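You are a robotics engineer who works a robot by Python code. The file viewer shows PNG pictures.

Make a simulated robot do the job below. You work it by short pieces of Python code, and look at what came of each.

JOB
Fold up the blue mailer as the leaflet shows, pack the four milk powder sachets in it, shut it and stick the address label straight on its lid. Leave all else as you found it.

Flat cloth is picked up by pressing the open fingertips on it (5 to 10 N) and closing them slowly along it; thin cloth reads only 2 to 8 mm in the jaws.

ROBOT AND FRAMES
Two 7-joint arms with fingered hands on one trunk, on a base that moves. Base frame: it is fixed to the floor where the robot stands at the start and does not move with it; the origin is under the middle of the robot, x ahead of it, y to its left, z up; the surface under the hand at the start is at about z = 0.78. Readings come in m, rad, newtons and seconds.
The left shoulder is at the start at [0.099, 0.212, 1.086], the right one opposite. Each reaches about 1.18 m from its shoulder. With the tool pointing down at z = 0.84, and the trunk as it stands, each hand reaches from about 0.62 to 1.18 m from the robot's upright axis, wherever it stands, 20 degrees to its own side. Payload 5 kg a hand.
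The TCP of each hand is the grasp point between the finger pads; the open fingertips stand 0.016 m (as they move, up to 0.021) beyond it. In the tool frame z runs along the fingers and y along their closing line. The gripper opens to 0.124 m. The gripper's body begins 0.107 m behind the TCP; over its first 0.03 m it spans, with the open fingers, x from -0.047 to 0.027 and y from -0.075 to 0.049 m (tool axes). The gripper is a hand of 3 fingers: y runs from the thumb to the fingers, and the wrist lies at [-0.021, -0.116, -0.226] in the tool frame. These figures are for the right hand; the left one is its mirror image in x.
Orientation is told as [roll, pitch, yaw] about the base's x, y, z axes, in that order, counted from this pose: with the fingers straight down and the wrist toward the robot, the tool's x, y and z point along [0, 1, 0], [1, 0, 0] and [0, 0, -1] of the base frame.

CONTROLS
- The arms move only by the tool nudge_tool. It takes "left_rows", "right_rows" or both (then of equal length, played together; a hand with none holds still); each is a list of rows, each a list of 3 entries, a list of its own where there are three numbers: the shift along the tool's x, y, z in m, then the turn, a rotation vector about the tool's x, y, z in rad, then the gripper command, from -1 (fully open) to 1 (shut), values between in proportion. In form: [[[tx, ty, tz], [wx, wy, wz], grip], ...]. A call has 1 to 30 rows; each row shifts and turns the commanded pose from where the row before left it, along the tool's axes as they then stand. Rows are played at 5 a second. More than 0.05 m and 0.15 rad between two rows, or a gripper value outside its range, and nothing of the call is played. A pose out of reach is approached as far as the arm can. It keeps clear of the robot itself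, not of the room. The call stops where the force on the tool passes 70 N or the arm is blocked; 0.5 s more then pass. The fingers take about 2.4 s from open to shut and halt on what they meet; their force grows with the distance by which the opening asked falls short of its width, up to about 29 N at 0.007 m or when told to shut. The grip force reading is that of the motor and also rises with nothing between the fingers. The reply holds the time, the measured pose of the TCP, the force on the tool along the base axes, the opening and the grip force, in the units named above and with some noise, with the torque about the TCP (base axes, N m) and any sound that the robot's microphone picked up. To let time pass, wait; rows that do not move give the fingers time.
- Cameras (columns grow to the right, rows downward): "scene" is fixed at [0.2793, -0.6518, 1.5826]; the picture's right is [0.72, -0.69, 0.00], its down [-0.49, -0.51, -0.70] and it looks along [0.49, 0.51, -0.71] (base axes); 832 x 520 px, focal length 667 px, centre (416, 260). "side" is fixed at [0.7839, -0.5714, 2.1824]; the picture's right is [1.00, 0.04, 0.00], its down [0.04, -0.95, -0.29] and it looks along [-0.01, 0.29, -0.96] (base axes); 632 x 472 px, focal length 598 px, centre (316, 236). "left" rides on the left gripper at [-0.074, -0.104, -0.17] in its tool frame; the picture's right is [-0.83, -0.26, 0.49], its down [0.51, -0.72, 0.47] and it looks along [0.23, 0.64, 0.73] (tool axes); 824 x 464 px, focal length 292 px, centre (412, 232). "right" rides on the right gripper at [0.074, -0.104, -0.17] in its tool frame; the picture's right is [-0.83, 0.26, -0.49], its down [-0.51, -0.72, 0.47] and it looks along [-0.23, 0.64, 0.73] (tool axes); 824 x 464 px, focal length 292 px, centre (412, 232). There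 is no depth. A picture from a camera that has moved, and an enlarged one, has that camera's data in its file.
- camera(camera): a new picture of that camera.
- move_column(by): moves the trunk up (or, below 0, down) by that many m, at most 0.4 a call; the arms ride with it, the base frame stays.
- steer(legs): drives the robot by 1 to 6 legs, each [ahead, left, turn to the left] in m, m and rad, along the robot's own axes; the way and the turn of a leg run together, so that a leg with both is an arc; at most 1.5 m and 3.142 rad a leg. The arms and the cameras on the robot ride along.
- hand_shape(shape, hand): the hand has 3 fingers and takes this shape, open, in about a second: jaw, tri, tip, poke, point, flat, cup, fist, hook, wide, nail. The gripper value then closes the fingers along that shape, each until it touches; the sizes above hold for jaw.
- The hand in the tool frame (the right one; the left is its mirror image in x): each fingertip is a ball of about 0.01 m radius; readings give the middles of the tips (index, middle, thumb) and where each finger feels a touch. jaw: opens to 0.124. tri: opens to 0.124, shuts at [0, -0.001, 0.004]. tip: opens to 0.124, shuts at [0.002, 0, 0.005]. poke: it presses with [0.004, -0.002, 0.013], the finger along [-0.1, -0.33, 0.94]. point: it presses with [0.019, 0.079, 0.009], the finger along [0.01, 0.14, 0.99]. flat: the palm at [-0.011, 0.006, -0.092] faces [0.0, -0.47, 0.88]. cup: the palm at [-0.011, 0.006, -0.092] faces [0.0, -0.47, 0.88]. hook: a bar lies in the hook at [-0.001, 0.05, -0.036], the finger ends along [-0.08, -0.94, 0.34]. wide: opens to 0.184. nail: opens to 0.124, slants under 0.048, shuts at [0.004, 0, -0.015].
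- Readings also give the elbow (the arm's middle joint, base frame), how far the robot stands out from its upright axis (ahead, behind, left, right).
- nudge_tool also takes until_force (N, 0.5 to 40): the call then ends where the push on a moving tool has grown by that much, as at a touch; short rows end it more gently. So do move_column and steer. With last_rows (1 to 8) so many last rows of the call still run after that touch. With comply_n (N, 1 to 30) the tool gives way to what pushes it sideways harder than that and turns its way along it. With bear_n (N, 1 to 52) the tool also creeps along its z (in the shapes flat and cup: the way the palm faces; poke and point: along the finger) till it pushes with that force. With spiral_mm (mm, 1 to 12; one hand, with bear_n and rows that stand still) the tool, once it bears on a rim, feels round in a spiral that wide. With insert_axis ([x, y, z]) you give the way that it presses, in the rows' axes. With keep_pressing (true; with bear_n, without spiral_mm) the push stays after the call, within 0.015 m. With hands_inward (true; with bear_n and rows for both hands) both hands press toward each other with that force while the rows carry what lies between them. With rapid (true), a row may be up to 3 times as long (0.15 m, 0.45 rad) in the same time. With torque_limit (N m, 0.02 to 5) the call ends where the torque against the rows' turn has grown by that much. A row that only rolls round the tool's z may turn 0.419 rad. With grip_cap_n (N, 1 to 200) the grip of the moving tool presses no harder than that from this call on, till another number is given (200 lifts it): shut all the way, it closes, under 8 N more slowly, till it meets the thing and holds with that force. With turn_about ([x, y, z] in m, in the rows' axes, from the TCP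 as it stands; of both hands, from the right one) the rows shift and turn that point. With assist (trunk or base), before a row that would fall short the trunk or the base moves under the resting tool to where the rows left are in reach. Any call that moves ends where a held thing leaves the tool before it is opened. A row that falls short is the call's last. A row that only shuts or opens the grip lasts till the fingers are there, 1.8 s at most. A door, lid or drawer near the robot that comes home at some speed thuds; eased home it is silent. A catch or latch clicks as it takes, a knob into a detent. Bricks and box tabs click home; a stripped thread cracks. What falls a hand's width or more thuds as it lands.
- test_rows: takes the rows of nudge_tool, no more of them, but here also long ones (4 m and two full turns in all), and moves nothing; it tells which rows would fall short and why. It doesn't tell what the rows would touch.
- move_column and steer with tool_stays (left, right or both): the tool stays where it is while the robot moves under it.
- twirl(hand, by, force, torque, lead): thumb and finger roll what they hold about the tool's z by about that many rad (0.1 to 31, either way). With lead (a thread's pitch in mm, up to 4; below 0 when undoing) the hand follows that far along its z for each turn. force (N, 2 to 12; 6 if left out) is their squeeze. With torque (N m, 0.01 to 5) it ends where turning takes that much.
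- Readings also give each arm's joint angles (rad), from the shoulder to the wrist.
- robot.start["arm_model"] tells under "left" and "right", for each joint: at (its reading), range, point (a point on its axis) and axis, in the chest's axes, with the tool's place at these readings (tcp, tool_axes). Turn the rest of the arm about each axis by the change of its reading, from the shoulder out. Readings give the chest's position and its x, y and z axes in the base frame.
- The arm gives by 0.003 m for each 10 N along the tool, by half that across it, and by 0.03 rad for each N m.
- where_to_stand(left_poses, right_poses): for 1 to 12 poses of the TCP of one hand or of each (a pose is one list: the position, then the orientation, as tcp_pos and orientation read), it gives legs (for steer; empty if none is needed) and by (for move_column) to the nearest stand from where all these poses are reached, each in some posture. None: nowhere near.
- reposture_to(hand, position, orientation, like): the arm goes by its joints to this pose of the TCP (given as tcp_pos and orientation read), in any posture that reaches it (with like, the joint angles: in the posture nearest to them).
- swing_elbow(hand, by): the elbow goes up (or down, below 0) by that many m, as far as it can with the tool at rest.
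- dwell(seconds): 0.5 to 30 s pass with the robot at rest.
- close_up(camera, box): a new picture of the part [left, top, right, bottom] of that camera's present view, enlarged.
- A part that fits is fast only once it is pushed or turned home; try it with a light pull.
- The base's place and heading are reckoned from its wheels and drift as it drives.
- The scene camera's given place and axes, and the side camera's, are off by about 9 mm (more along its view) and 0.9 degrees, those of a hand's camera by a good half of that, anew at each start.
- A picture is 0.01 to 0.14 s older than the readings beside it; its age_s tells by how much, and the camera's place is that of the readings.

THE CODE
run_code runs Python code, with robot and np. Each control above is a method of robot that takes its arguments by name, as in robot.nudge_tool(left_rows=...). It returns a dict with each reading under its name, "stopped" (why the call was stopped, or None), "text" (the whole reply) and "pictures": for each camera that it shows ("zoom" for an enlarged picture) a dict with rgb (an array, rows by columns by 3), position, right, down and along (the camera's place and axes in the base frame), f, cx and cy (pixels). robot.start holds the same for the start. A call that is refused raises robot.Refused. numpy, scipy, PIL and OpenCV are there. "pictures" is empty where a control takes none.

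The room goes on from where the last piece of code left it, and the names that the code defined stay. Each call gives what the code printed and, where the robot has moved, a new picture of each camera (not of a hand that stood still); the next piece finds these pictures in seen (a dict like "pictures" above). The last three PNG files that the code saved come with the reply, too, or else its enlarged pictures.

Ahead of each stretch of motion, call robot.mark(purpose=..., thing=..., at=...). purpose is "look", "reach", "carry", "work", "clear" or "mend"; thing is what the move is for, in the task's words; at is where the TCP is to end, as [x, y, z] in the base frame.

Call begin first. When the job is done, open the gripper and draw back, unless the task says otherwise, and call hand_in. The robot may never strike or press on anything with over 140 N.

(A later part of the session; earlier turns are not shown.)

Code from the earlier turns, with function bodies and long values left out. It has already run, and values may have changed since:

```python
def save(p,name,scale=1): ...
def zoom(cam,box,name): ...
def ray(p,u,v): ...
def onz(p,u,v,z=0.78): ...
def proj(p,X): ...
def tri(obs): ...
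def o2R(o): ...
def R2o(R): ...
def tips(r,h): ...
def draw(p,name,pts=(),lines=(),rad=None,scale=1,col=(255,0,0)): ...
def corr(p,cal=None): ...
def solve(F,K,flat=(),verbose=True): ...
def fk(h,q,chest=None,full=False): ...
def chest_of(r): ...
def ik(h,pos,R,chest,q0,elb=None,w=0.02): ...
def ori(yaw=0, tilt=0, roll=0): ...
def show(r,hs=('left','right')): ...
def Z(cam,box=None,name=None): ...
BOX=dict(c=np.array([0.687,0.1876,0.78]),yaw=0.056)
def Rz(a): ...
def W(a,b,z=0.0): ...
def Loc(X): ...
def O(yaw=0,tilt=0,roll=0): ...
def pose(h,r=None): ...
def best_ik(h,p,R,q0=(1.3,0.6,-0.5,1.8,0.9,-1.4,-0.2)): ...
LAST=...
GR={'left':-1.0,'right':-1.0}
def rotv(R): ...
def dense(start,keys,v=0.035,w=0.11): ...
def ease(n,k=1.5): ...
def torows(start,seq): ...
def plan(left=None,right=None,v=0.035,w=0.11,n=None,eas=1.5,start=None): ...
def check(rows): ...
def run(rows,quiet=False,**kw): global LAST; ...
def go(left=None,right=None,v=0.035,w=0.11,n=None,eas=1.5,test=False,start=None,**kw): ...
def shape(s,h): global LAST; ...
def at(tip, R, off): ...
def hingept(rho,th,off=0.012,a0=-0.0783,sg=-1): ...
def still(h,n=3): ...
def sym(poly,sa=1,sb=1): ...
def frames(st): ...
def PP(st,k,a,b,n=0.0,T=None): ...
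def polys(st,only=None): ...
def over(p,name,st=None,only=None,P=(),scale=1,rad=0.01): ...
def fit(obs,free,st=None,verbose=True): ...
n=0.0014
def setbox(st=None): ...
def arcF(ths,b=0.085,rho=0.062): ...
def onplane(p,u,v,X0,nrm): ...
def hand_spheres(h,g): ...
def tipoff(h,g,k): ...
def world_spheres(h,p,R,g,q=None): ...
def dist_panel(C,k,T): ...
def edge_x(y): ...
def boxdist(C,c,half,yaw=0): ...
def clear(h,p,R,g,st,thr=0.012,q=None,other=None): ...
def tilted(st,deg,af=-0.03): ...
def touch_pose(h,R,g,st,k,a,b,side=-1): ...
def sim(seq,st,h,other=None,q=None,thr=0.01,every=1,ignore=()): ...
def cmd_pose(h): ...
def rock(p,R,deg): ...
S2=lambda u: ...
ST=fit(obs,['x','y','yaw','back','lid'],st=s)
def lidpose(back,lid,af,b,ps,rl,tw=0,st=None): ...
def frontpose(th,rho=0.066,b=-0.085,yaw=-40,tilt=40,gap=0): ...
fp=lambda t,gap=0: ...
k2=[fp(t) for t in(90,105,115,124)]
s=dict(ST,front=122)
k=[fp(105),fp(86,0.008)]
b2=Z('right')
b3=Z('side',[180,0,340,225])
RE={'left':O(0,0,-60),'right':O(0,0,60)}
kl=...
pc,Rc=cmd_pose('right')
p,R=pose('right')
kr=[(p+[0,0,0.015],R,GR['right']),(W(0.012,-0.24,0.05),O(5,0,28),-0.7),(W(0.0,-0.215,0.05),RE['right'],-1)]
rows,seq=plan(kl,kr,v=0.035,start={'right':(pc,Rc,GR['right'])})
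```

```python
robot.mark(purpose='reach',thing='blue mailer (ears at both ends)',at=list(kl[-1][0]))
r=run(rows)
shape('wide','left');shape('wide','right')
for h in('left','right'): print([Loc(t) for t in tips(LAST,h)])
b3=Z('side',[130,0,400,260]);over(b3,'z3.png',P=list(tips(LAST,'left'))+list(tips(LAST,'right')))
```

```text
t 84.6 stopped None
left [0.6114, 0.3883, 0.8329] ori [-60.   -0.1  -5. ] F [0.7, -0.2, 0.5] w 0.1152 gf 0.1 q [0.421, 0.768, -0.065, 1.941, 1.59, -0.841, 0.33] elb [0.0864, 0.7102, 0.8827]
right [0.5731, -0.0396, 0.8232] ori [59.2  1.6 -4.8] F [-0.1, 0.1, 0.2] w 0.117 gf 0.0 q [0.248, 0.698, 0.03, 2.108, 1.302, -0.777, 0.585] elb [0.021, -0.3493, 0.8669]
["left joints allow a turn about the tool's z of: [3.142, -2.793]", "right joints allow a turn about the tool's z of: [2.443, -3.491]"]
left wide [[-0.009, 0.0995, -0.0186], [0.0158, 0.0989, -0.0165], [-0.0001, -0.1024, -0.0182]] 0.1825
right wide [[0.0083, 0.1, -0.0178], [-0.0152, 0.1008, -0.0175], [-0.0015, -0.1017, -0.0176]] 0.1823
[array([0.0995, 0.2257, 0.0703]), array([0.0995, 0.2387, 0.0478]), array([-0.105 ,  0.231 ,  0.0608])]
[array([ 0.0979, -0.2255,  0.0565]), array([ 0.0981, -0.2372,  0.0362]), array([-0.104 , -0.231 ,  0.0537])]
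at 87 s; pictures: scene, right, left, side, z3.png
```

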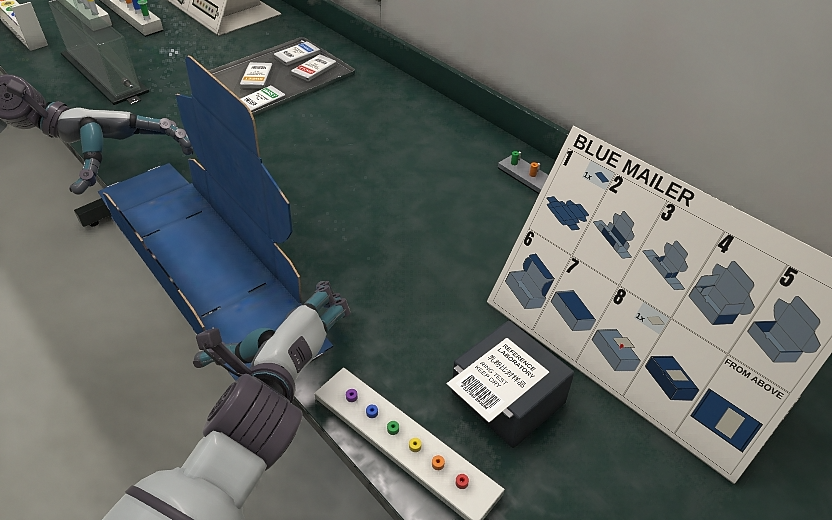

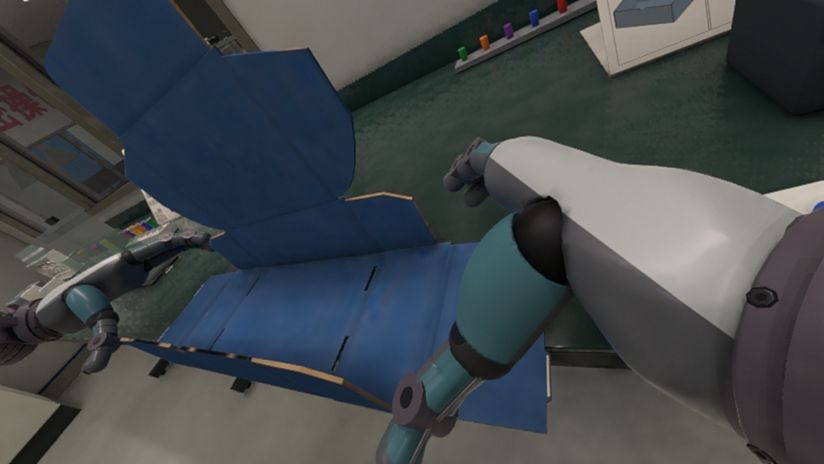

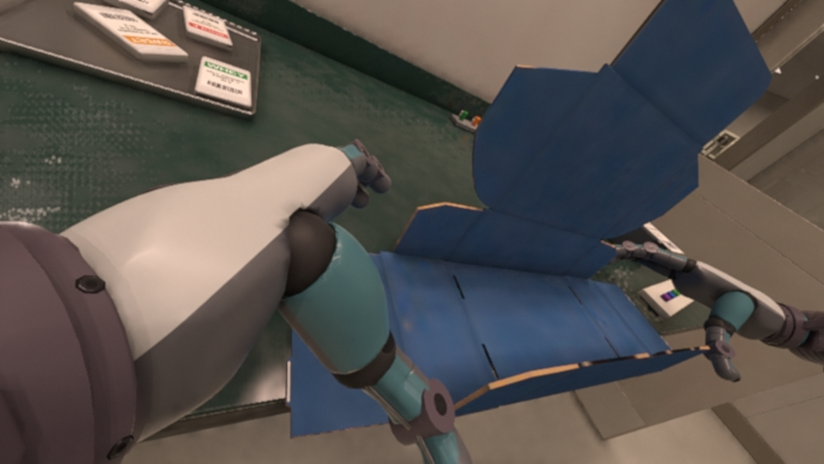

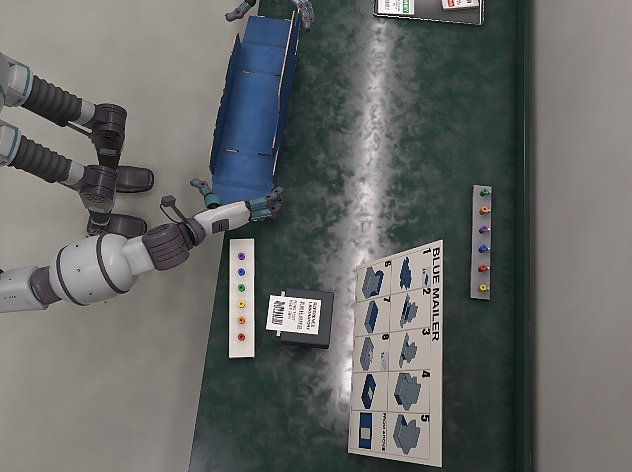

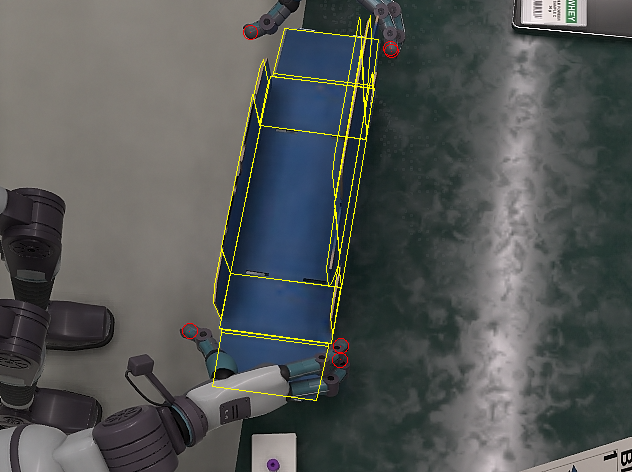

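```python
def earpose(h,btip,w,da=0.0,z=0.037):
    sb=1 if h=='left' else -1
    zt=np.interp(w,[0,0.124,0.154,0.184],[0.004,0.003,-0.005,-0.018])
    return at(W(da,sb*btip,z),RE[h],[0,0,zt]),RE[h],1-2*w/0.184
E1=[(0.183,0.184,0.001,0.045),(0.181,0.16,0.001,0.042),(0.179,0.128,0,0.04),(0.174,0.088,0,0.038),(0.157,0.052,-0.002,0.037)]
kl=[earpose('left',*e) for e in E1];kr=[earpose('right',*e) for e in E1]
robot.mark(purpose='work',thing='blue mailer (fold the four ears in)',at=list(earpose('left',0.104,0.034)[0]))
r=go(kl,kr,v=0.016,n=16)
for h in('left','right'): print([Loc(t) for t in tips(LAST,h)])
s=dict(ST,earFL=60,earFR=60,earBL=60,earBR=60)
b3=Z('side',[170,0,350,230]);over(b3,'z3.png',s)
b2=Z('right');over(b2,'z2.png',s,scale=1.5)
b1=Z('left');over(b1,'z1.png',s,scale=1.5)
```

```text
t 90.5 stopped None
left [0.6091, 0.3355, 0.8202] ori [-59.8  -0.5  -4.7] F [3.6, 10.1, 6.5] w 0.096 gf 4.6 q [0.443, 0.719, -0.15, 1.981, 1.454, -0.792, 0.415] elb [0.0931, 0.6915, 0.865]
right [0.58, 0.0063, 0.8258] ori [59.7  0.3 -4.8] F [-0.1, -17.1, 12.1] w 0.0941 gf 5.6 q [0.298, 0.637, -0.051, 2.133, 1.176, -0.768, 0.658] elb [0.0361, -0.3252, 0.8463]
left_touch [[-0.0071, 0.0421, 0.0099], [0.0179, 0.049, 0.0117], [0.0011, -0.0523, 0.0106]]
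right_touch [[0.0064, 0.0401, 0.009], [-0.0187, 0.048, 0.0109], [-0.0002, -0.0548, 0.0087]]
["left joints allow a turn about the tool's z of: [3.316, -2.618]", "right joints allow a turn about the tool's z of: [2.269, -3.491]"]
[array([0.0487, 0.154 , 0.0462]), array([0.0536, 0.167 , 0.0256]), array([-0.0598,  0.1574,  0.0375])]
[array([ 0.0468, -0.1589,  0.0504]), array([ 0.0523, -0.1722,  0.0298]), array([-0.0607, -0.1642,  0.0434])]
at 91 s; pictures: scene, right, left, side, z3.png, z2.png, z1.png
```

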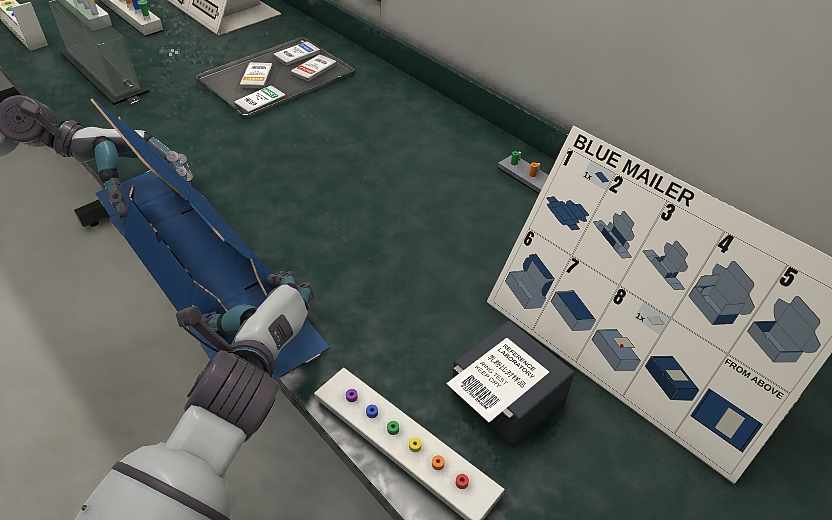

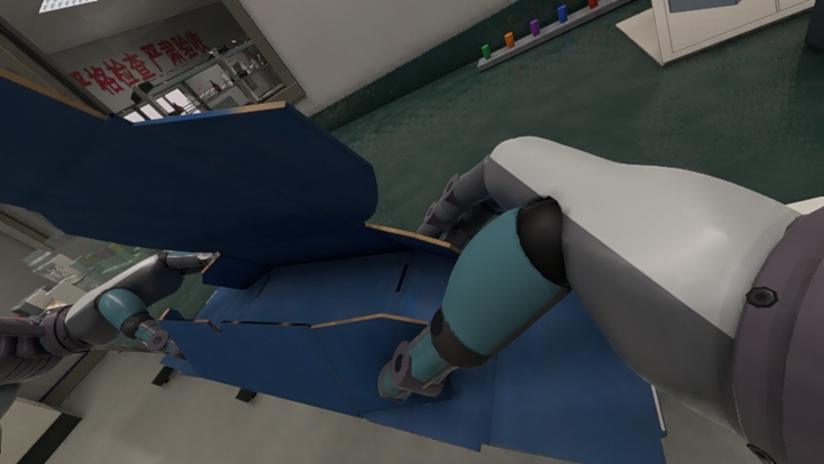

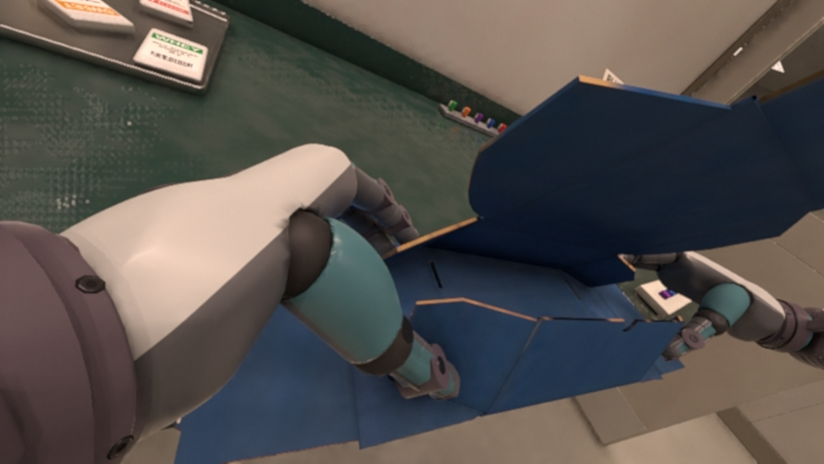

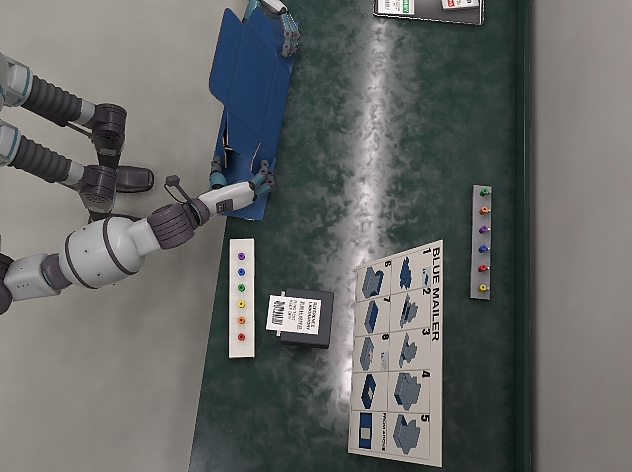

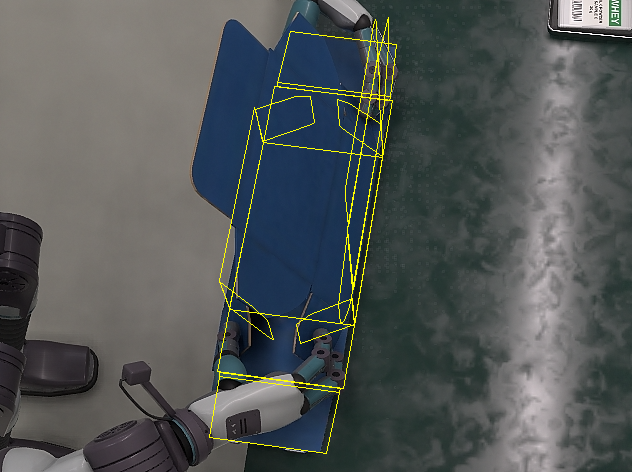

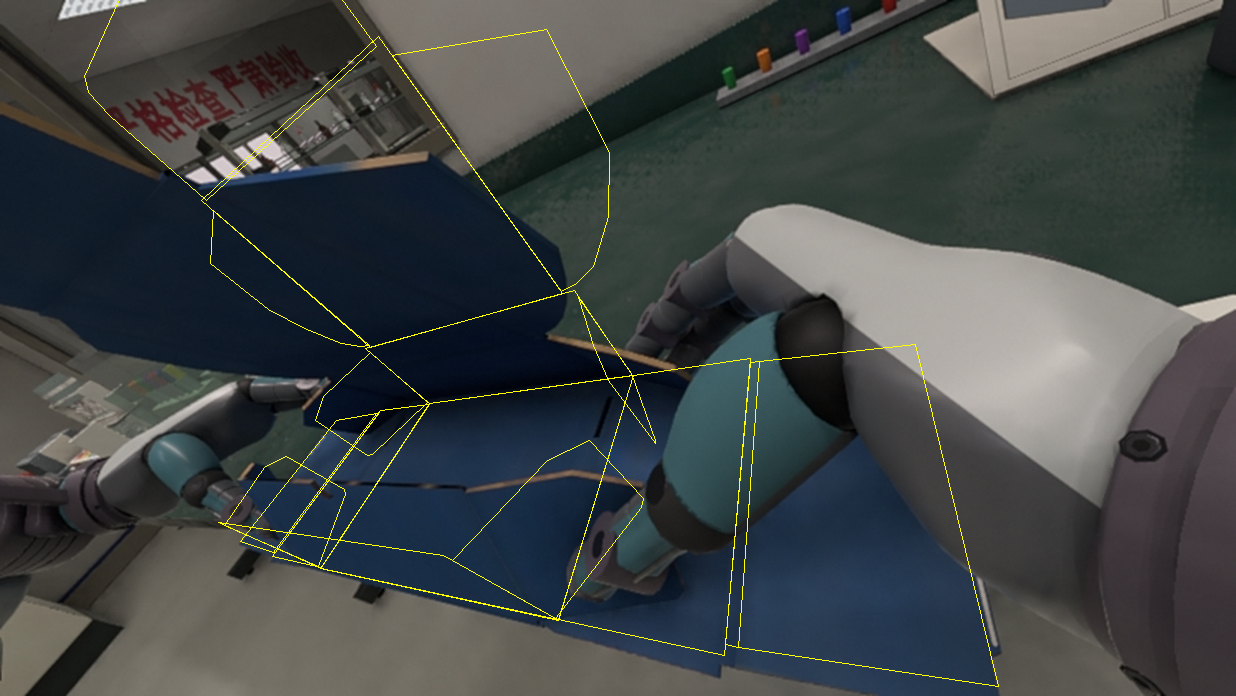

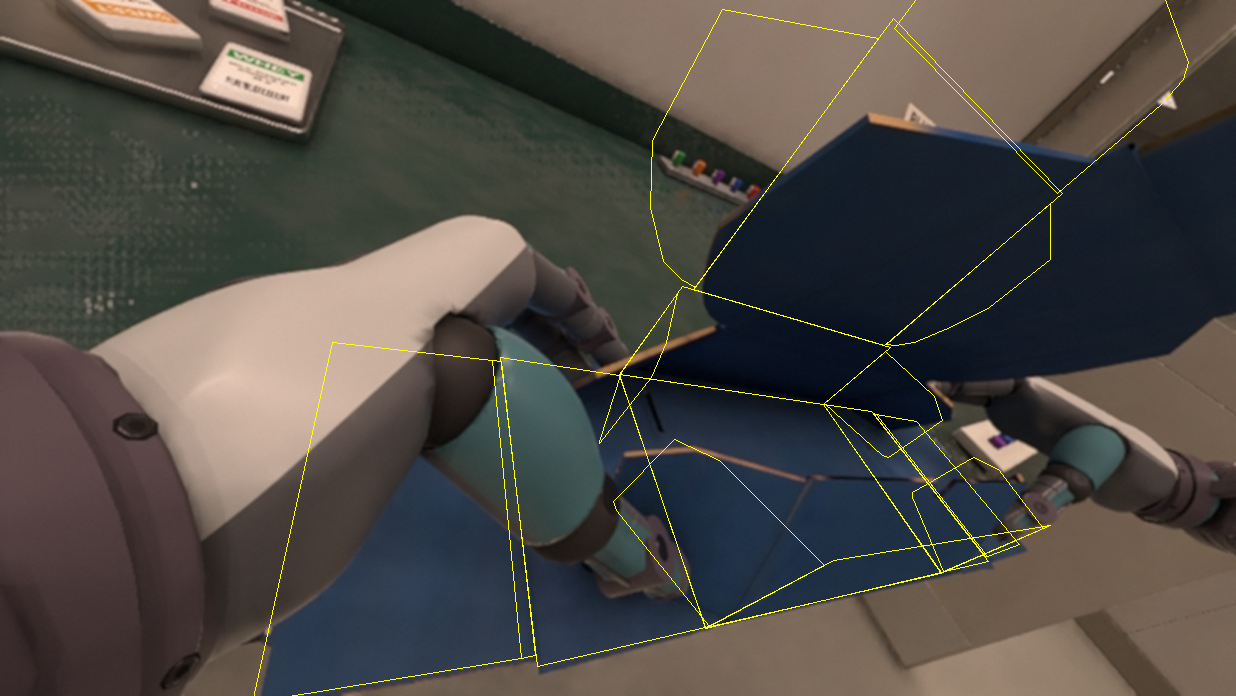

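```python
CMD={'left':kl[-1],'right':kr[-1]}
E=[(0.168,0.10,-0.002,0.039),(0.178,0.14,-0.002,0.04),(0.184,0.172,-0.002,0.04)]
kl=[earpose('left',*e) for e in E];kr=[earpose('right',*e) for e in E]
robot.mark(purpose='mend',thing='blue mailer (release jammed ears)',at=list(kl[-1][0]))
rows,seq=plan(kl,kr,n=7,start=CMD)
for h in rows: rows[h]+=[[[0,0,0],[0,0,0],rows[h][-1][2]]]*2
r=run(rows);CMD={'left':kl[-1],'right':kr[-1]}
for h in('left','right'): print([Loc(t) for t in tips(LAST,h)],pose(h)[0]-CMD[h][0])
s=dict(ST)
b3=Z('side',[170,0,350,230]);over(b3,'z3.png',s)
b2=Z('right');over(b2,'z2.png',s,scale=1.5)
b1=Z('left');over(b1,'z1.png',s,scale=1.5)
```

```text
t 93.2 stopped None
left [0.6094, 0.346, 0.8126] ori [-60.   -0.1  -5. ] F [-0.9, -0.5, -0.8] w 0.1612 gf 0.1 q [0.435, 0.723, -0.14, 1.958, 1.494, -0.799, 0.374] elb [0.092, 0.6947, 0.8682]
right [0.5789, 0.0017, 0.8153] ori [59.8  0.1 -5.1] F [-1.3, -0.3, 0.3] w 0.165 gf 0.1 q [0.279, 0.637, -0.047, 2.121, 1.192, -0.744, 0.623] elb [0.027, -0.3259, 0.8455]
left_mean force [-0.14, 0.21, 0.32]
right_mean force [-0.03, 0.12, -0.1]
["left joints allow a turn about the tool's z of: [3.142, -2.618]", "right joints allow a turn about the tool's z of: [2.269, -3.491]"]
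[array([0.0874, 0.1737, 0.0434]), array([0.0882, 0.185 , 0.0211]), array([-0.0946,  0.1837,  0.0372])] [ 0.0018 -0.0003 -0.001 ]
[array([ 0.089 , -0.1759,  0.0452]), array([ 0.0887, -0.1864,  0.0246]), array([-0.099 , -0.1854,  0.0425])] [ 0.0015 -0.0001  0.0017]
at 94 s; pictures: scene, right, left, side, z3.png, z2.png, z1.png
```

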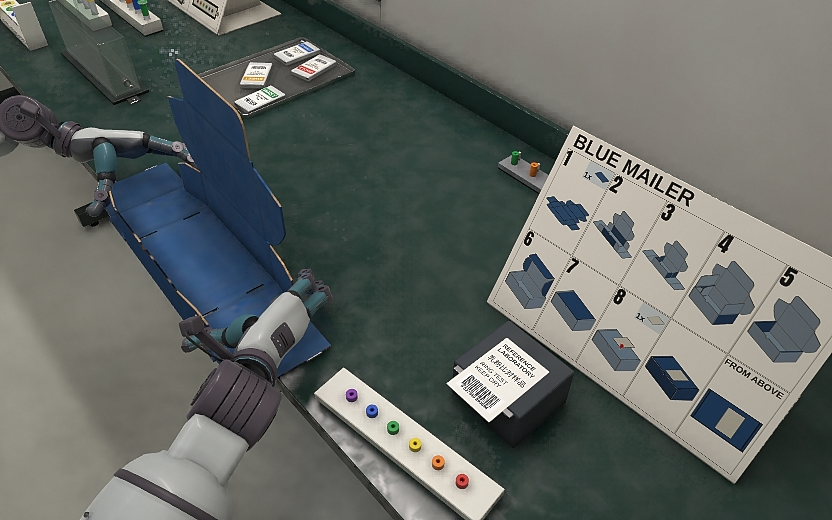

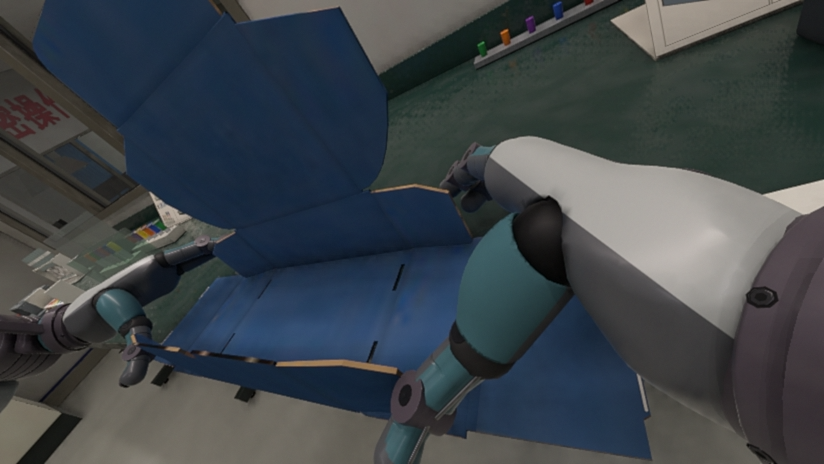

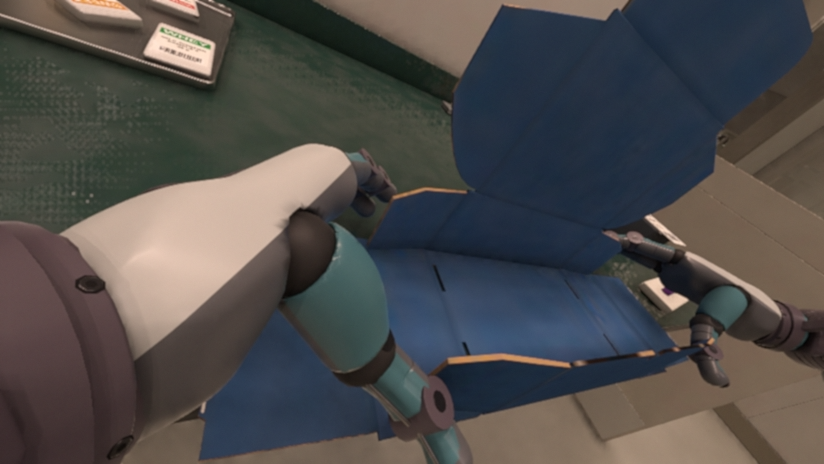

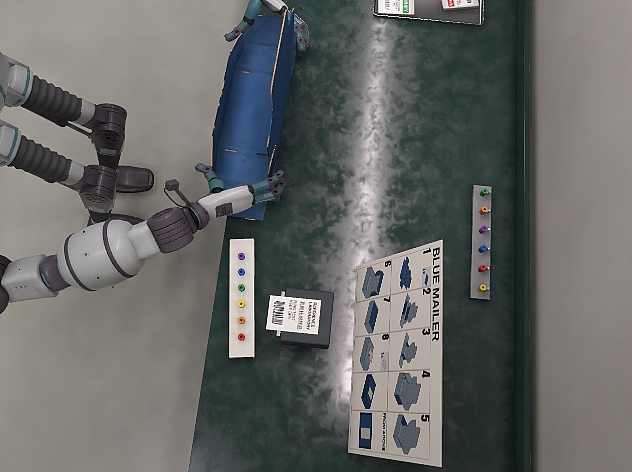

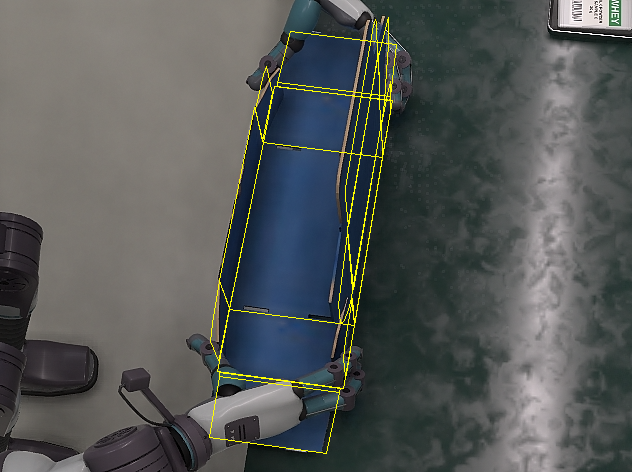

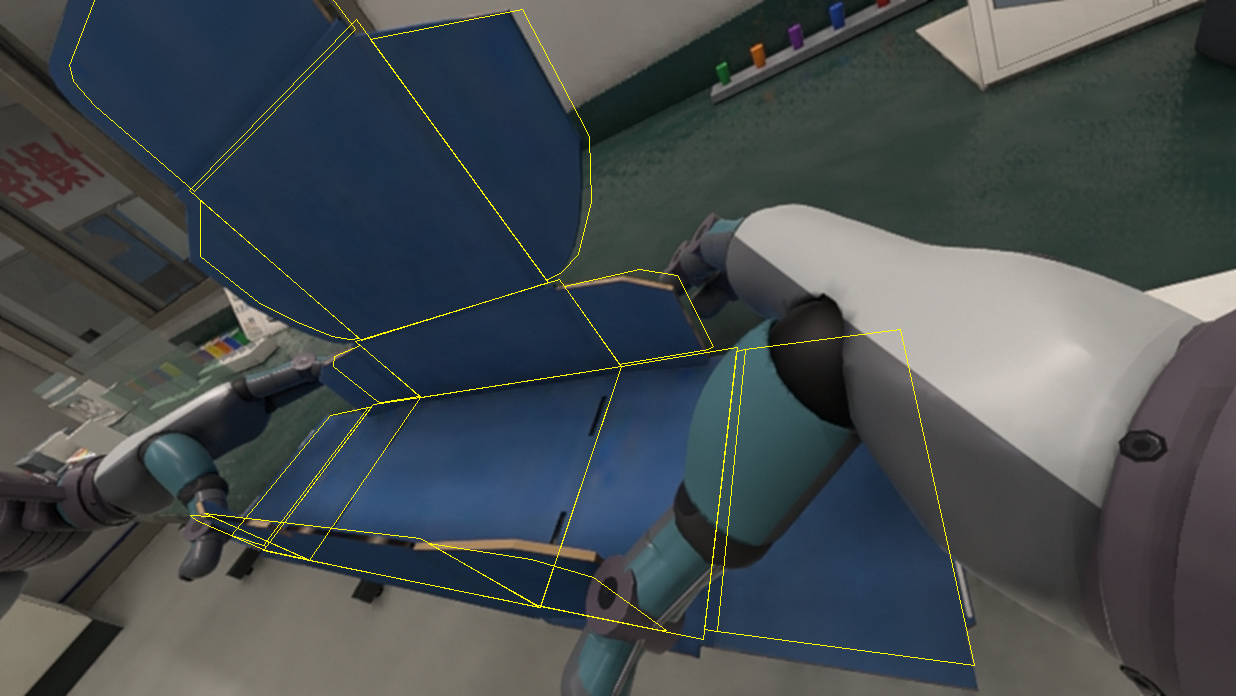

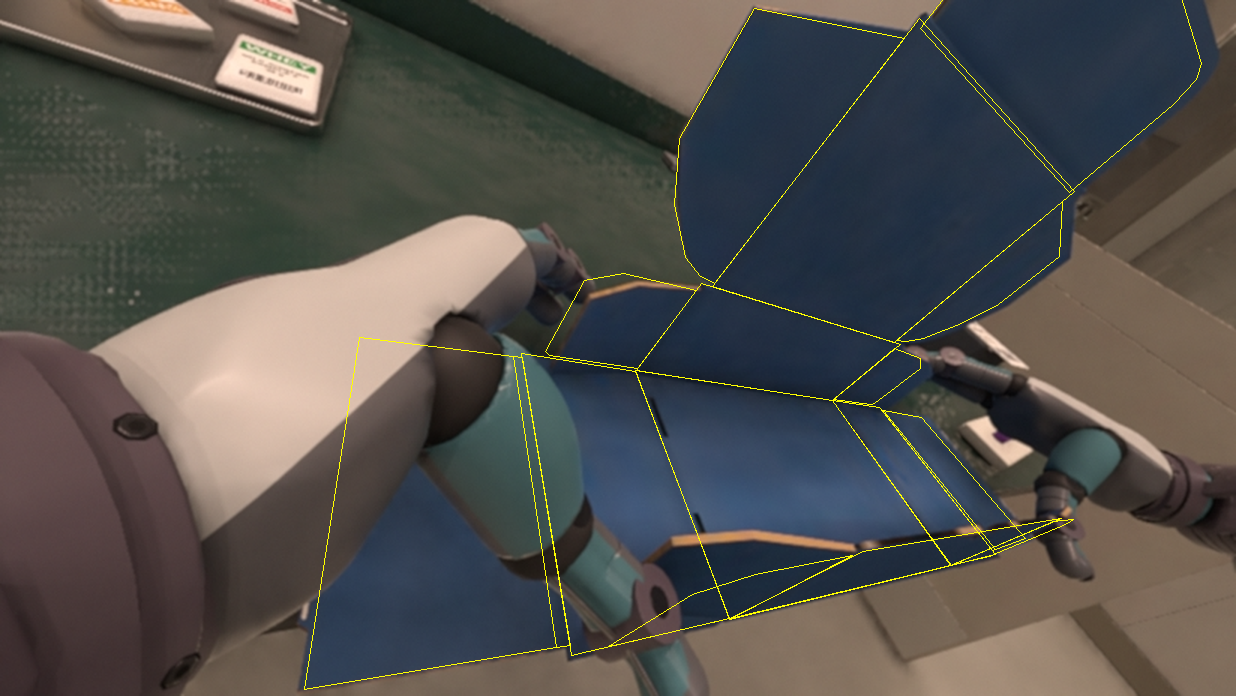

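```python
u=1/1.5
obs=[(b2,603*u,397*u,'base',(.0565,-.1145,n)),(b2,593*u,436*u,'base',(.025,-.1145,n)),(b2,563*u,512*u,'base',(-.025,-.1145,n)),(b2,976*u,689*u,'innerR',(-.071,-.2875,n)),(b2,699*u,656*u,'sideR',(-.078,-.203,n)),(b2,416*u,545*u,'front',(-.158,-.118,0)),(b2,556*u,288*u,'back',(.159,-.118,0)),(b2,510*u,14*u,'wingR',(.2756,-.1815,0)),(b2,671*u,289*u,'earBR',(.14,-.189,0)),(b2,597*u,556*u,'earFR',(-.14,-.189,0)),
(b1,653*u,398*u,'base',(.0565,.1145,n)),(b1,665*u,436*u,'base',(.025,.1145,n)),(b1,698*u,514*u,'base',(-.025,.1145,n)),(b1,301*u,688*u,'innerL',(-.071,.2875,n)),(b1,569*u,659*u,'sideL',(-.078,.203,n)),(b1,857*u,547*u,'front',(-.158,.118,0)),(b1,699*u,290*u,'back',(.159,.118,0)),(b1,756*u,10*u,'wingL',(.2756,.1815,0)),(b1,590*u,297*u,'earBL',(.14,.189,0)),(b1,672*u,541*u,'earFL',(-.14,.189,0)),
(b3,288,31,'innerL',(-.071,.2875,n)),(b3,323,453,'innerR',(.071,-.2875,n))]
ST=fit(obs,['x','y','yaw','front','back','lid','earFL','earFR','earBL','earBR']);setbox()
def wtips(h,w):
    zt=np.interp(w,[0,0.124,0.154,0.184],[0.004,0.003,-0.005,-0.018]);m=-1 if h=='left' else 1;y=w/2+0.01
    return np.array([[m*0.009,y-0.002,zt],[-m*0.016,y-0.001,zt+0.001],[0,-y-0.001,zt-0.001]])
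def earlow(h,phi,s=0.060,z=0.0165,extra=0.0):
    sb=1 if h=='left' else -1;t=np.radians(phi);r0=0.0115+extra
    Tc=W(-(0.0783-s*np.sin(t)+r0*np.cos(t)),sb*(0.118+s*np.cos(t)+r0*np.sin(t)),z)
    nb=Rz(BOX['yaw'])@np.array([np.cos(t),sb*np.sin(t),0]);Hb=W(0.0783,sb*0.118,0)
    def mk(w):
        tw=min(np.arctan(0.016/(w+0.02)),np.radians(13));R=O(0,0,-sb*62)@Rz(sb*tw)
        tp=wtips(h,w);p=Tc-R@tp[2];return p,R,tp@R.T+p
    ws=np.linspace(0.005,0.184,400);d=[min((mk(w)[2][:2]-Hb)@nb)-r0 for w in ws];i=int(np.argmin(np.abs(d)))
    if abs(phi-90)<16: i=int(np.argmin(np.abs(ws-(2*abs(Loc(Tc)[0])-0.018))))
    p,R,tp=mk(ws[i]);return p,R,1-2*ws[i]/0.184,ws[i],tp
for ph in(0,15,30,45,60,90,120):
    o=earlow('left',ph);print(ph,round(o[3],3),[np.round(Loc(t),3) for t in o[4]])
```

```text
{'x': 0.5909, 'y': 0.175, 'yaw': -5.6, 'front': 92.6, 'back': 90.9, 'lid': -2.4, 'earFL': 13.2, 'earFR': 7.9, 'earBL': 7.7, 'earBR': 3.6}
res mm [2.3 1.3 1.3 0.9 1.3 1.2 0.5 1.8 1.4 0.5 1.  1.5 1.  1.8 0.9 0.7 3.7 1.2 0.5 0.5 3.1 2.7]
0 0.162 [array([0.09 , 0.165, 0.038]), array([0.093, 0.176, 0.016]), array([-0.09 ,  0.178,  0.016])]
15 0.134 [array([0.077, 0.166, 0.038]), array([0.081, 0.177, 0.016]), array([-0.074,  0.179,  0.016])]
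30 0.107 [array([0.065, 0.163, 0.038]), array([0.07 , 0.174, 0.016]), array([-0.058,  0.176,  0.016])]
45 0.084 [array([0.056, 0.156, 0.038]), array([0.061, 0.167, 0.016]), array([-0.044,  0.169,  0.016])]
60 0.07 [array([0.054, 0.146, 0.038]), array([0.059, 0.156, 0.016]), array([-0.032,  0.158,  0.016])]
90 0.018 [array([0.016, 0.121, 0.031]), array([0.023, 0.131, 0.009]), array([-0.018,  0.129,  0.016])]
120 0.011 [array([0.006, 0.09 , 0.03 ]), array([0.013, 0.1  , 0.008]), array([-0.021,  0.098,  0.016])]
at 94 s; pictures: none, as the robot has not moved
```

```python
def earkey(h,w,bt,z,roll,gam,da=0.0):
    sb=1 if h=='left' else -1
    tw=min(np.arctan(0.016/(w+0.02)),np.radians(14));R=O(sb*gam,0,-sb*roll)@Rz(sb*tw);tp=wtips(h,w)@R.T
    mid=(tp[2]+tp[1])/2;lo=min(tp[1][2],tp[2][2]);Lm=Rz(-BOX['yaw'])@mid;Lt=Rz(-BOX['yaw'])@tp[2]
    return W(da-Lm[0],sb*bt-Lt[1],z-lo),R,1-2*w/0.184
def implied(h,key):
    sb=1 if h=='left' else -1;w=(1-key[2])/2*0.184;tp=[Loc(t) for t in wtips(h,w)@key[1].T+key[0]];out=[]
    for t,sa in zip(tp,(1,1,-1)):
        v=np.array([0.0783-sa*t[0],sb*t[1]-0.118]);r=np.linalg.norm(v)
        out.append((round(np.degrees(np.arctan2(v[0],v[1])+np.arcsin(0.012/r))),round(r,3),round(t[2],3)))
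    return out
EK=[(0.170,0.178,0.017,72,0),(0.152,0.178,0.016,72,0),(0.128,0.178,0.016,72,1),(0.097,0.175,0.016,72,2),(0.068,0.168,0.017,71,3),(0.050,0.157,0.018,70,4),(0.034,0.131,0.019,68,6),(0.034,0.104,0.019,66,8)]
for e in EK:
    for h in('left','right'):
        key=earkey(h,*e);w=e[0];c=clear(h,key[0],key[1],max(-1,1-2*w/0.124),dict(ST,earFL=90,earFR=90,earBL=90,earBR=90),thr=0.008)
        print(h,e,implied(h,key),{k:v for k,v in c.items() if 'ear' not in k})
```

```text
left (0.17, 0.178, 0.017, 72, 0) [(-2, np.float64(0.053), np.float64(0.041)), (-5, np.float64(0.061), np.float64(0.017)), (-5, np.float64(0.062), np.float64(0.018))] {'midT-sideL': -3, 'midT-table': 0, 'thbT-sideL': 2, 'mid-sideL': 3, 'mid-table': 6}
right (0.17, 0.178, 0.017, 72, 0) [(-2, np.float64(0.053), np.float64(0.041)), (-5, np.float64(0.061), np.float64(0.017)), (-5, np.float64(0.062), np.float64(0.018))] {'midT-sideR': -2, 'midT-table': 0, 'thbT-sideR': 3, 'mid-sideR': 4, 'mid-table': 6}
left (0.152, 0.178, 0.016, 72, 0) [(8, np.float64(0.052), np.float64(0.04)), (4, np.float64(0.059), np.float64(0.016)), (4, np.float64(0.061), np.float64(0.017))] {'midT-sideL': -1, 'thbT-sideL': 2, 'midT-table': 2, 'mid-sideL': 5, 'mid-table': 8}
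right (0.152, 0.178, 0.016, 72, 0) [(8, np.float64(0.052), np.float64(0.04)), (4, np.float64(0.059), np.float64(0.016)), (4, np.float64(0.061), np.float64(0.017))] {'midT-sideR': 0, 'midT-table': 2, 'thbT-sideR': 3, 'mid-sideR': 6, 'mid-table': 8}
left (0.128, 0.178, 0.016, 72, 1) [(21, np.float64(0.054), np.float64(0.04)), (15, np.float64(0.061), np.float64(0.016)), (15, np.float64(0.06), np.float64(0.017))] {'midT-sideL': 2, 'thbT-sideL': 3, 'midT-table': 5, 'mid-sideL': 7}
right (0.128, 0.178, 0.016, 72, 1) [(21, np.float64(0.054), np.float64(0.04)), (15, np.float64(0.061), np.float64(0.016)), (15, np.float64(0.06), np.float64(0.017))] {'midT-sideR': 3, 'thbT-sideR': 4, 'midT-table': 5}
left (0.097, 0.175, 0.016, 72, 2) [(36, np.float64(0.057), np.float64(0.04)), (29, np.float64(0.062), np.float64(0.016)), (30, np.float64(0.06), np.float64(0.017))] {'midT-sideL': 2, 'thbT-sideL': 3, 'midT-table': 6, 'mid-sideL': 8}
right (0.097, 0.175, 0.016, 72, 2) [(36, np.float64(0.057), np.float64(0.04)), (29, np.float64(0.062), np.float64(0.016)), (30, np.float64(0.06), np.float64(0.017))] {'midT-sideR': 3, 'thbT-sideR': 4, 'midT-table': 6}
left (0.068, 0.168, 0.017, 71, 3) [(52, np.float64(0.06), np.float64(0.04)), (44, np.float64(0.063), np.float64(0.017)), (45, np.float64(0.06), np.float64(0.018))] {'thbT-sideL': 4, 'midT-sideL': 4, 'midT-table': 7}
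right (0.068, 0.168, 0.017, 71, 3) [(52, np.float64(0.06), np.float64(0.04)), (44, np.float64(0.063), np.float64(0.017)), (45, np.float64(0.06), np.float64(0.018))] {'thbT-sideR': 5, 'midT-sideR': 5, 'midT-table': 7}
left (0.05, 0.157, 0.018, 70, 4) [(66, np.float64(0.059), np.float64(0.041)), (57, np.float64(0.06), np.float64(0.018)), (59, np.float64(0.058), np.float64(0.019))] {'thbT-sideL': 5, 'midT-sideL': 5}
right (0.05, 0.157, 0.018, 70, 4) [(66, np.float64(0.059), np.float64(0.041)), (57, np.float64(0.06), np.float64(0.018)), (59, np.float64(0.058), np.float64(0.019))] {'thbT-sideR': 6, 'midT-sideR': 6}
left (0.034, 0.131, 0.019, 68, 6) [(93, np.float64(0.057), np.float64(0.042)), (83, np.float64(0.053), np.float64(0.019)), (89, np.float64(0.052), np.float64(0.022))] {'midT-sideL': 6}
right (0.034, 0.131, 0.019, 68, 6) [(93, np.float64(0.057), np.float64(0.042)), (83, np.float64(0.053), np.float64(0.019)), (89, np.float64(0.052), np.float64(0.022))] {'midT-sideR': 7}
left (0.034, 0.104, 0.019, 66, 8) [(118, np.float64(0.059), np.float64(0.041)), (112, np.float64(0.051), np.float64(0.019)), (119, np.float64(0.052), np.float64(0.022))] {'midT-base': 6, 'midT-sideL': 8}
right (0.034, 0.104, 0.019, 66, 8) [(118, np.float64(0.059), np.float64(0.041)), (112, np.float64(0.051), np.float64(0.019)), (119, np.float64(0.052), np.float64(0.022))] {'midT-base': 7}
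at 94 s; pictures: none, as the robot has not moved
```

```python
def earkey(h,w,bt,z,roll,gam,da=0.0):
    sb=1 if h=='left' else -1
    R=O(sb*gam,0,-sb*roll);tp=wtips(h,w)@R.T
    mid=(tp[2]+tp[1])/2;lo=min(tp[1][2],tp[2][2]);Lm=Rz(-BOX['yaw'])@mid;Lt=Rz(-BOX['yaw'])@tp[2]
    return W(da-Lm[0],sb*bt-Lt[1],z-lo),R,1-2*w/0.184
EK=[(0.168,0.180,0.018,76,0),(0.150,0.179,0.017,77,0),(0.128,0.178,0.017,77,0),(0.097,0.175,0.017,77,1),(0.068,0.168,0.017,77,1),(0.050,0.157,0.018,76,2),(0.034,0.131,0.018,75,3),(0.034,0.103,0.018,74,4)]
for e in EK:
    for h in('left','right'):
        key=earkey(h,*e);w=e[0];q,er,_,P=ik(h,key[0],key[1],chest_of(LAST),np.array(LAST[h+'_joint angles']))
        c=clear(h,key[0],key[1],max(-1,1-2*w/0.124),dict(ST,earFL=90,earFR=90,earBL=90,earBR=90),thr=0.012,q=q)
        print(h,e,[(a,float(b),float(c_)) for a,b,c_ in implied(h,key)],round(er,3),{k:v for k,v in c.items() if 'ear' not in k and 'T-' not in k})
```

```text
left (0.168, 0.18, 0.018, 76, 0) [(-3, 0.061, 0.042), (-3, 0.066, 0.018), (-3, 0.064, 0.034)] 0.0 {'mid-sideL': 4, 'mid-rollL': 8, 'mid-table': 8, 'mid-innerL': 10}
right (0.168, 0.18, 0.018, 76, 0) [(-3, 0.061, 0.042), (-3, 0.066, 0.018), (-3, 0.064, 0.034)] 0.0 {'mid-sideR': 5, 'mid-table': 8, 'mid-rollR': 9, 'mid-innerR': 11}
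left (0.15, 0.179, 0.017, 77, 0) [(6, 0.058, 0.042), (5, 0.063, 0.017), (5, 0.061, 0.033)] 0.0 {'mid-sideL': 5, 'mid-rollL': 7, 'mid-innerL': 8, 'mid-table': 8}
right (0.15, 0.179, 0.017, 77, 0) [(6, 0.058, 0.042), (5, 0.063, 0.017), (5, 0.061, 0.033)] 0.0 {'mid-sideR': 6, 'mid-rollR': 8, 'mid-table': 8, 'mid-innerR': 9}
left (0.128, 0.178, 0.017, 77, 0) [(17, 0.057, 0.042), (15, 0.062, 0.017), (16, 0.06, 0.033)] 0.0 {'mid-sideL': 6, 'mid-rollL': 7, 'mid-innerL': 9, 'mid-table': 9}
right (0.128, 0.178, 0.017, 77, 0) [(17, 0.057, 0.042), (15, 0.062, 0.017), (16, 0.06, 0.033)] 0.0 {'mid-sideR': 7, 'mid-rollR': 8, 'mid-table': 9, 'mid-innerR': 10}
left (0.097, 0.175, 0.017, 77, 1) [(32, 0.06, 0.042), (29, 0.064, 0.017), (31, 0.06, 0.033)] 0.0 {'mid-sideL': 6, 'mid-rollL': 6, 'mid-innerL': 8, 'mid-table': 9}
right (0.097, 0.175, 0.017, 77, 1) [(32, 0.06, 0.042), (29, 0.064, 0.017), (31, 0.06, 0.033)] 0.0 {'mid-sideR': 7, 'mid-rollR': 7, 'mid-innerR': 9, 'mid-table': 9}
left (0.068, 0.168, 0.017, 77, 1) [(48, 0.06, 0.042), (44, 0.063, 0.017), (46, 0.061, 0.033)] 0.0 {'mid-sideL': 6, 'mid-rollL': 8, 'mid-table': 9, 'mid-innerL': 10}
right (0.068, 0.168, 0.017, 77, 1) [(48, 0.06, 0.042), (44, 0.063, 0.017), (46, 0.061, 0.033)] 0.0 {'mid-sideR': 7, 'mid-rollR': 9, 'mid-table': 9, 'mid-innerR': 11}
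left (0.05, 0.157, 0.018, 76, 2) [(61, 0.058, 0.042), (56, 0.061, 0.018), (60, 0.058, 0.034)] 0.0 {'mid-sideL': 7, 'mid-table': 10, 'mid-rollL': 12}
right (0.05, 0.157, 0.018, 76, 2) [(61, 0.058, 0.042), (56, 0.061, 0.018), (60, 0.058, 0.034)] 0.0 {'mid-sideR': 8, 'mid-table': 10}
left (0.034, 0.131, 0.018, 75, 3) [(89, 0.054, 0.042), (83, 0.054, 0.018), (89, 0.053, 0.034)] 0.0 {'mid-sideL': 7, 'mid-table': 10}
right (0.034, 0.131, 0.018, 75, 3) [(89, 0.054, 0.042), (83, 0.054, 0.018), (89, 0.053, 0.034)] 0.0 {'mid-sideR': 8, 'mid-table': 10}
left (0.034, 0.103, 0.018, 74, 4) [(119, 0.054, 0.042), (113, 0.052, 0.018), (119, 0.054, 0.034)] 0.0 {'mid-sideL': 8, 'mid-base': 9, 'mid-table': 11}
right (0.034, 0.103, 0.018, 74, 4) [(119, 0.054, 0.042), (113, 0.052, 0.018), (119, 0.054, 0.034)] 0.0 {'mid-sideR': 9, 'mid-base': 10, 'mid-table': 11}
at 94 s; pictures: none, as the robot has not moved
```

```python
kl=[earkey('left',*e) for e in EK[:4]];kr=[earkey('right',*e) for e in EK[:4]]
robot.mark(purpose='work',thing='blue mailer (fold the four ears in)',at=list(earkey('left',*EK[-1])[0]))
rows1,_=plan(kl[:1],kr[:1],n=4)
rows2,_=plan(kl[1:],kr[1:],n=10,eas=0,start={'left':kl[0],'right':kr[0]})
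rows={h:rows1[h]+rows2[h]+[[[0,0,0],[0,0,0],rows2[h][-1][2]]]*2 for h in rows1}
r=run(rows);CMD={'left':kl[-1],'right':kr[-1]}
for h in('left','right'): print([Loc(t) for t in tips(LAST,h)],pose(h)[0]-CMD[h][0])
s=dict(ST,earFL=31,earFR=31,earBL=31,earBR=31)
b3=Z('side',[170,0,350,230]);over(b3,'z3.png',s)
b2=Z('right');over(b2,'z2.png',s,scale=1.5)
b1=Z('left');over(b1,'z1.png',s,scale=1.5)
```

```text
t 97.3 stopped None
left [0.609, 0.3521, 0.8137] ori [-77.   -0.2  -4.7] F [0.5, 1.7, 0.5] w 0.0957 gf 5.2 q [0.396, 0.588, -0.047, 1.824, 1.829, -0.855, 0.147] elb [0.0715, 0.6493, 0.8294]
right [0.5738, -0.0023, 0.8118] ori [77.   0.3 -6.5] F [0.0, -1.9, -0.3] w 0.0528 gf 2.7 q [0.218, 0.534, 0.014, 2.004, 1.632, -0.663, 0.304] elb [-0.0039, -0.2846, 0.8272]
left_mean force [-0.06, 1.03, 0.43]
left_touch [[-0.0093, 0.0422, 0.0124], None, [0.0, -0.0374, 0.0115]]
right_mean force [-0.26, -0.96, 0.07]
right_touch [[0.0086, 0.0307, 0.0107], [-0.0146, 0.0277, 0.0095], [0.003, -0.0389, 0.0151]]
["left joints allow a turn about the tool's z of: [2.967, -2.967]", "right joints allow a turn about the tool's z of: [3.316, -3.142]"]
[array([0.0493, 0.1704, 0.0406]), array([0.0538, 0.1776, 0.0179]), array([-0.0446,  0.1711,  0.0314])] [-0.0002 -0.0002  0.0002]
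[array([ 0.0386, -0.1726,  0.0376]), array([ 0.0354, -0.1768,  0.0157]), array([-0.0347, -0.1746,  0.0314])] [-0.0008  0.0001 -0.0017]
at 98 s; pictures: scene, right, left, side, z3.png, z2.png, z1.png
```

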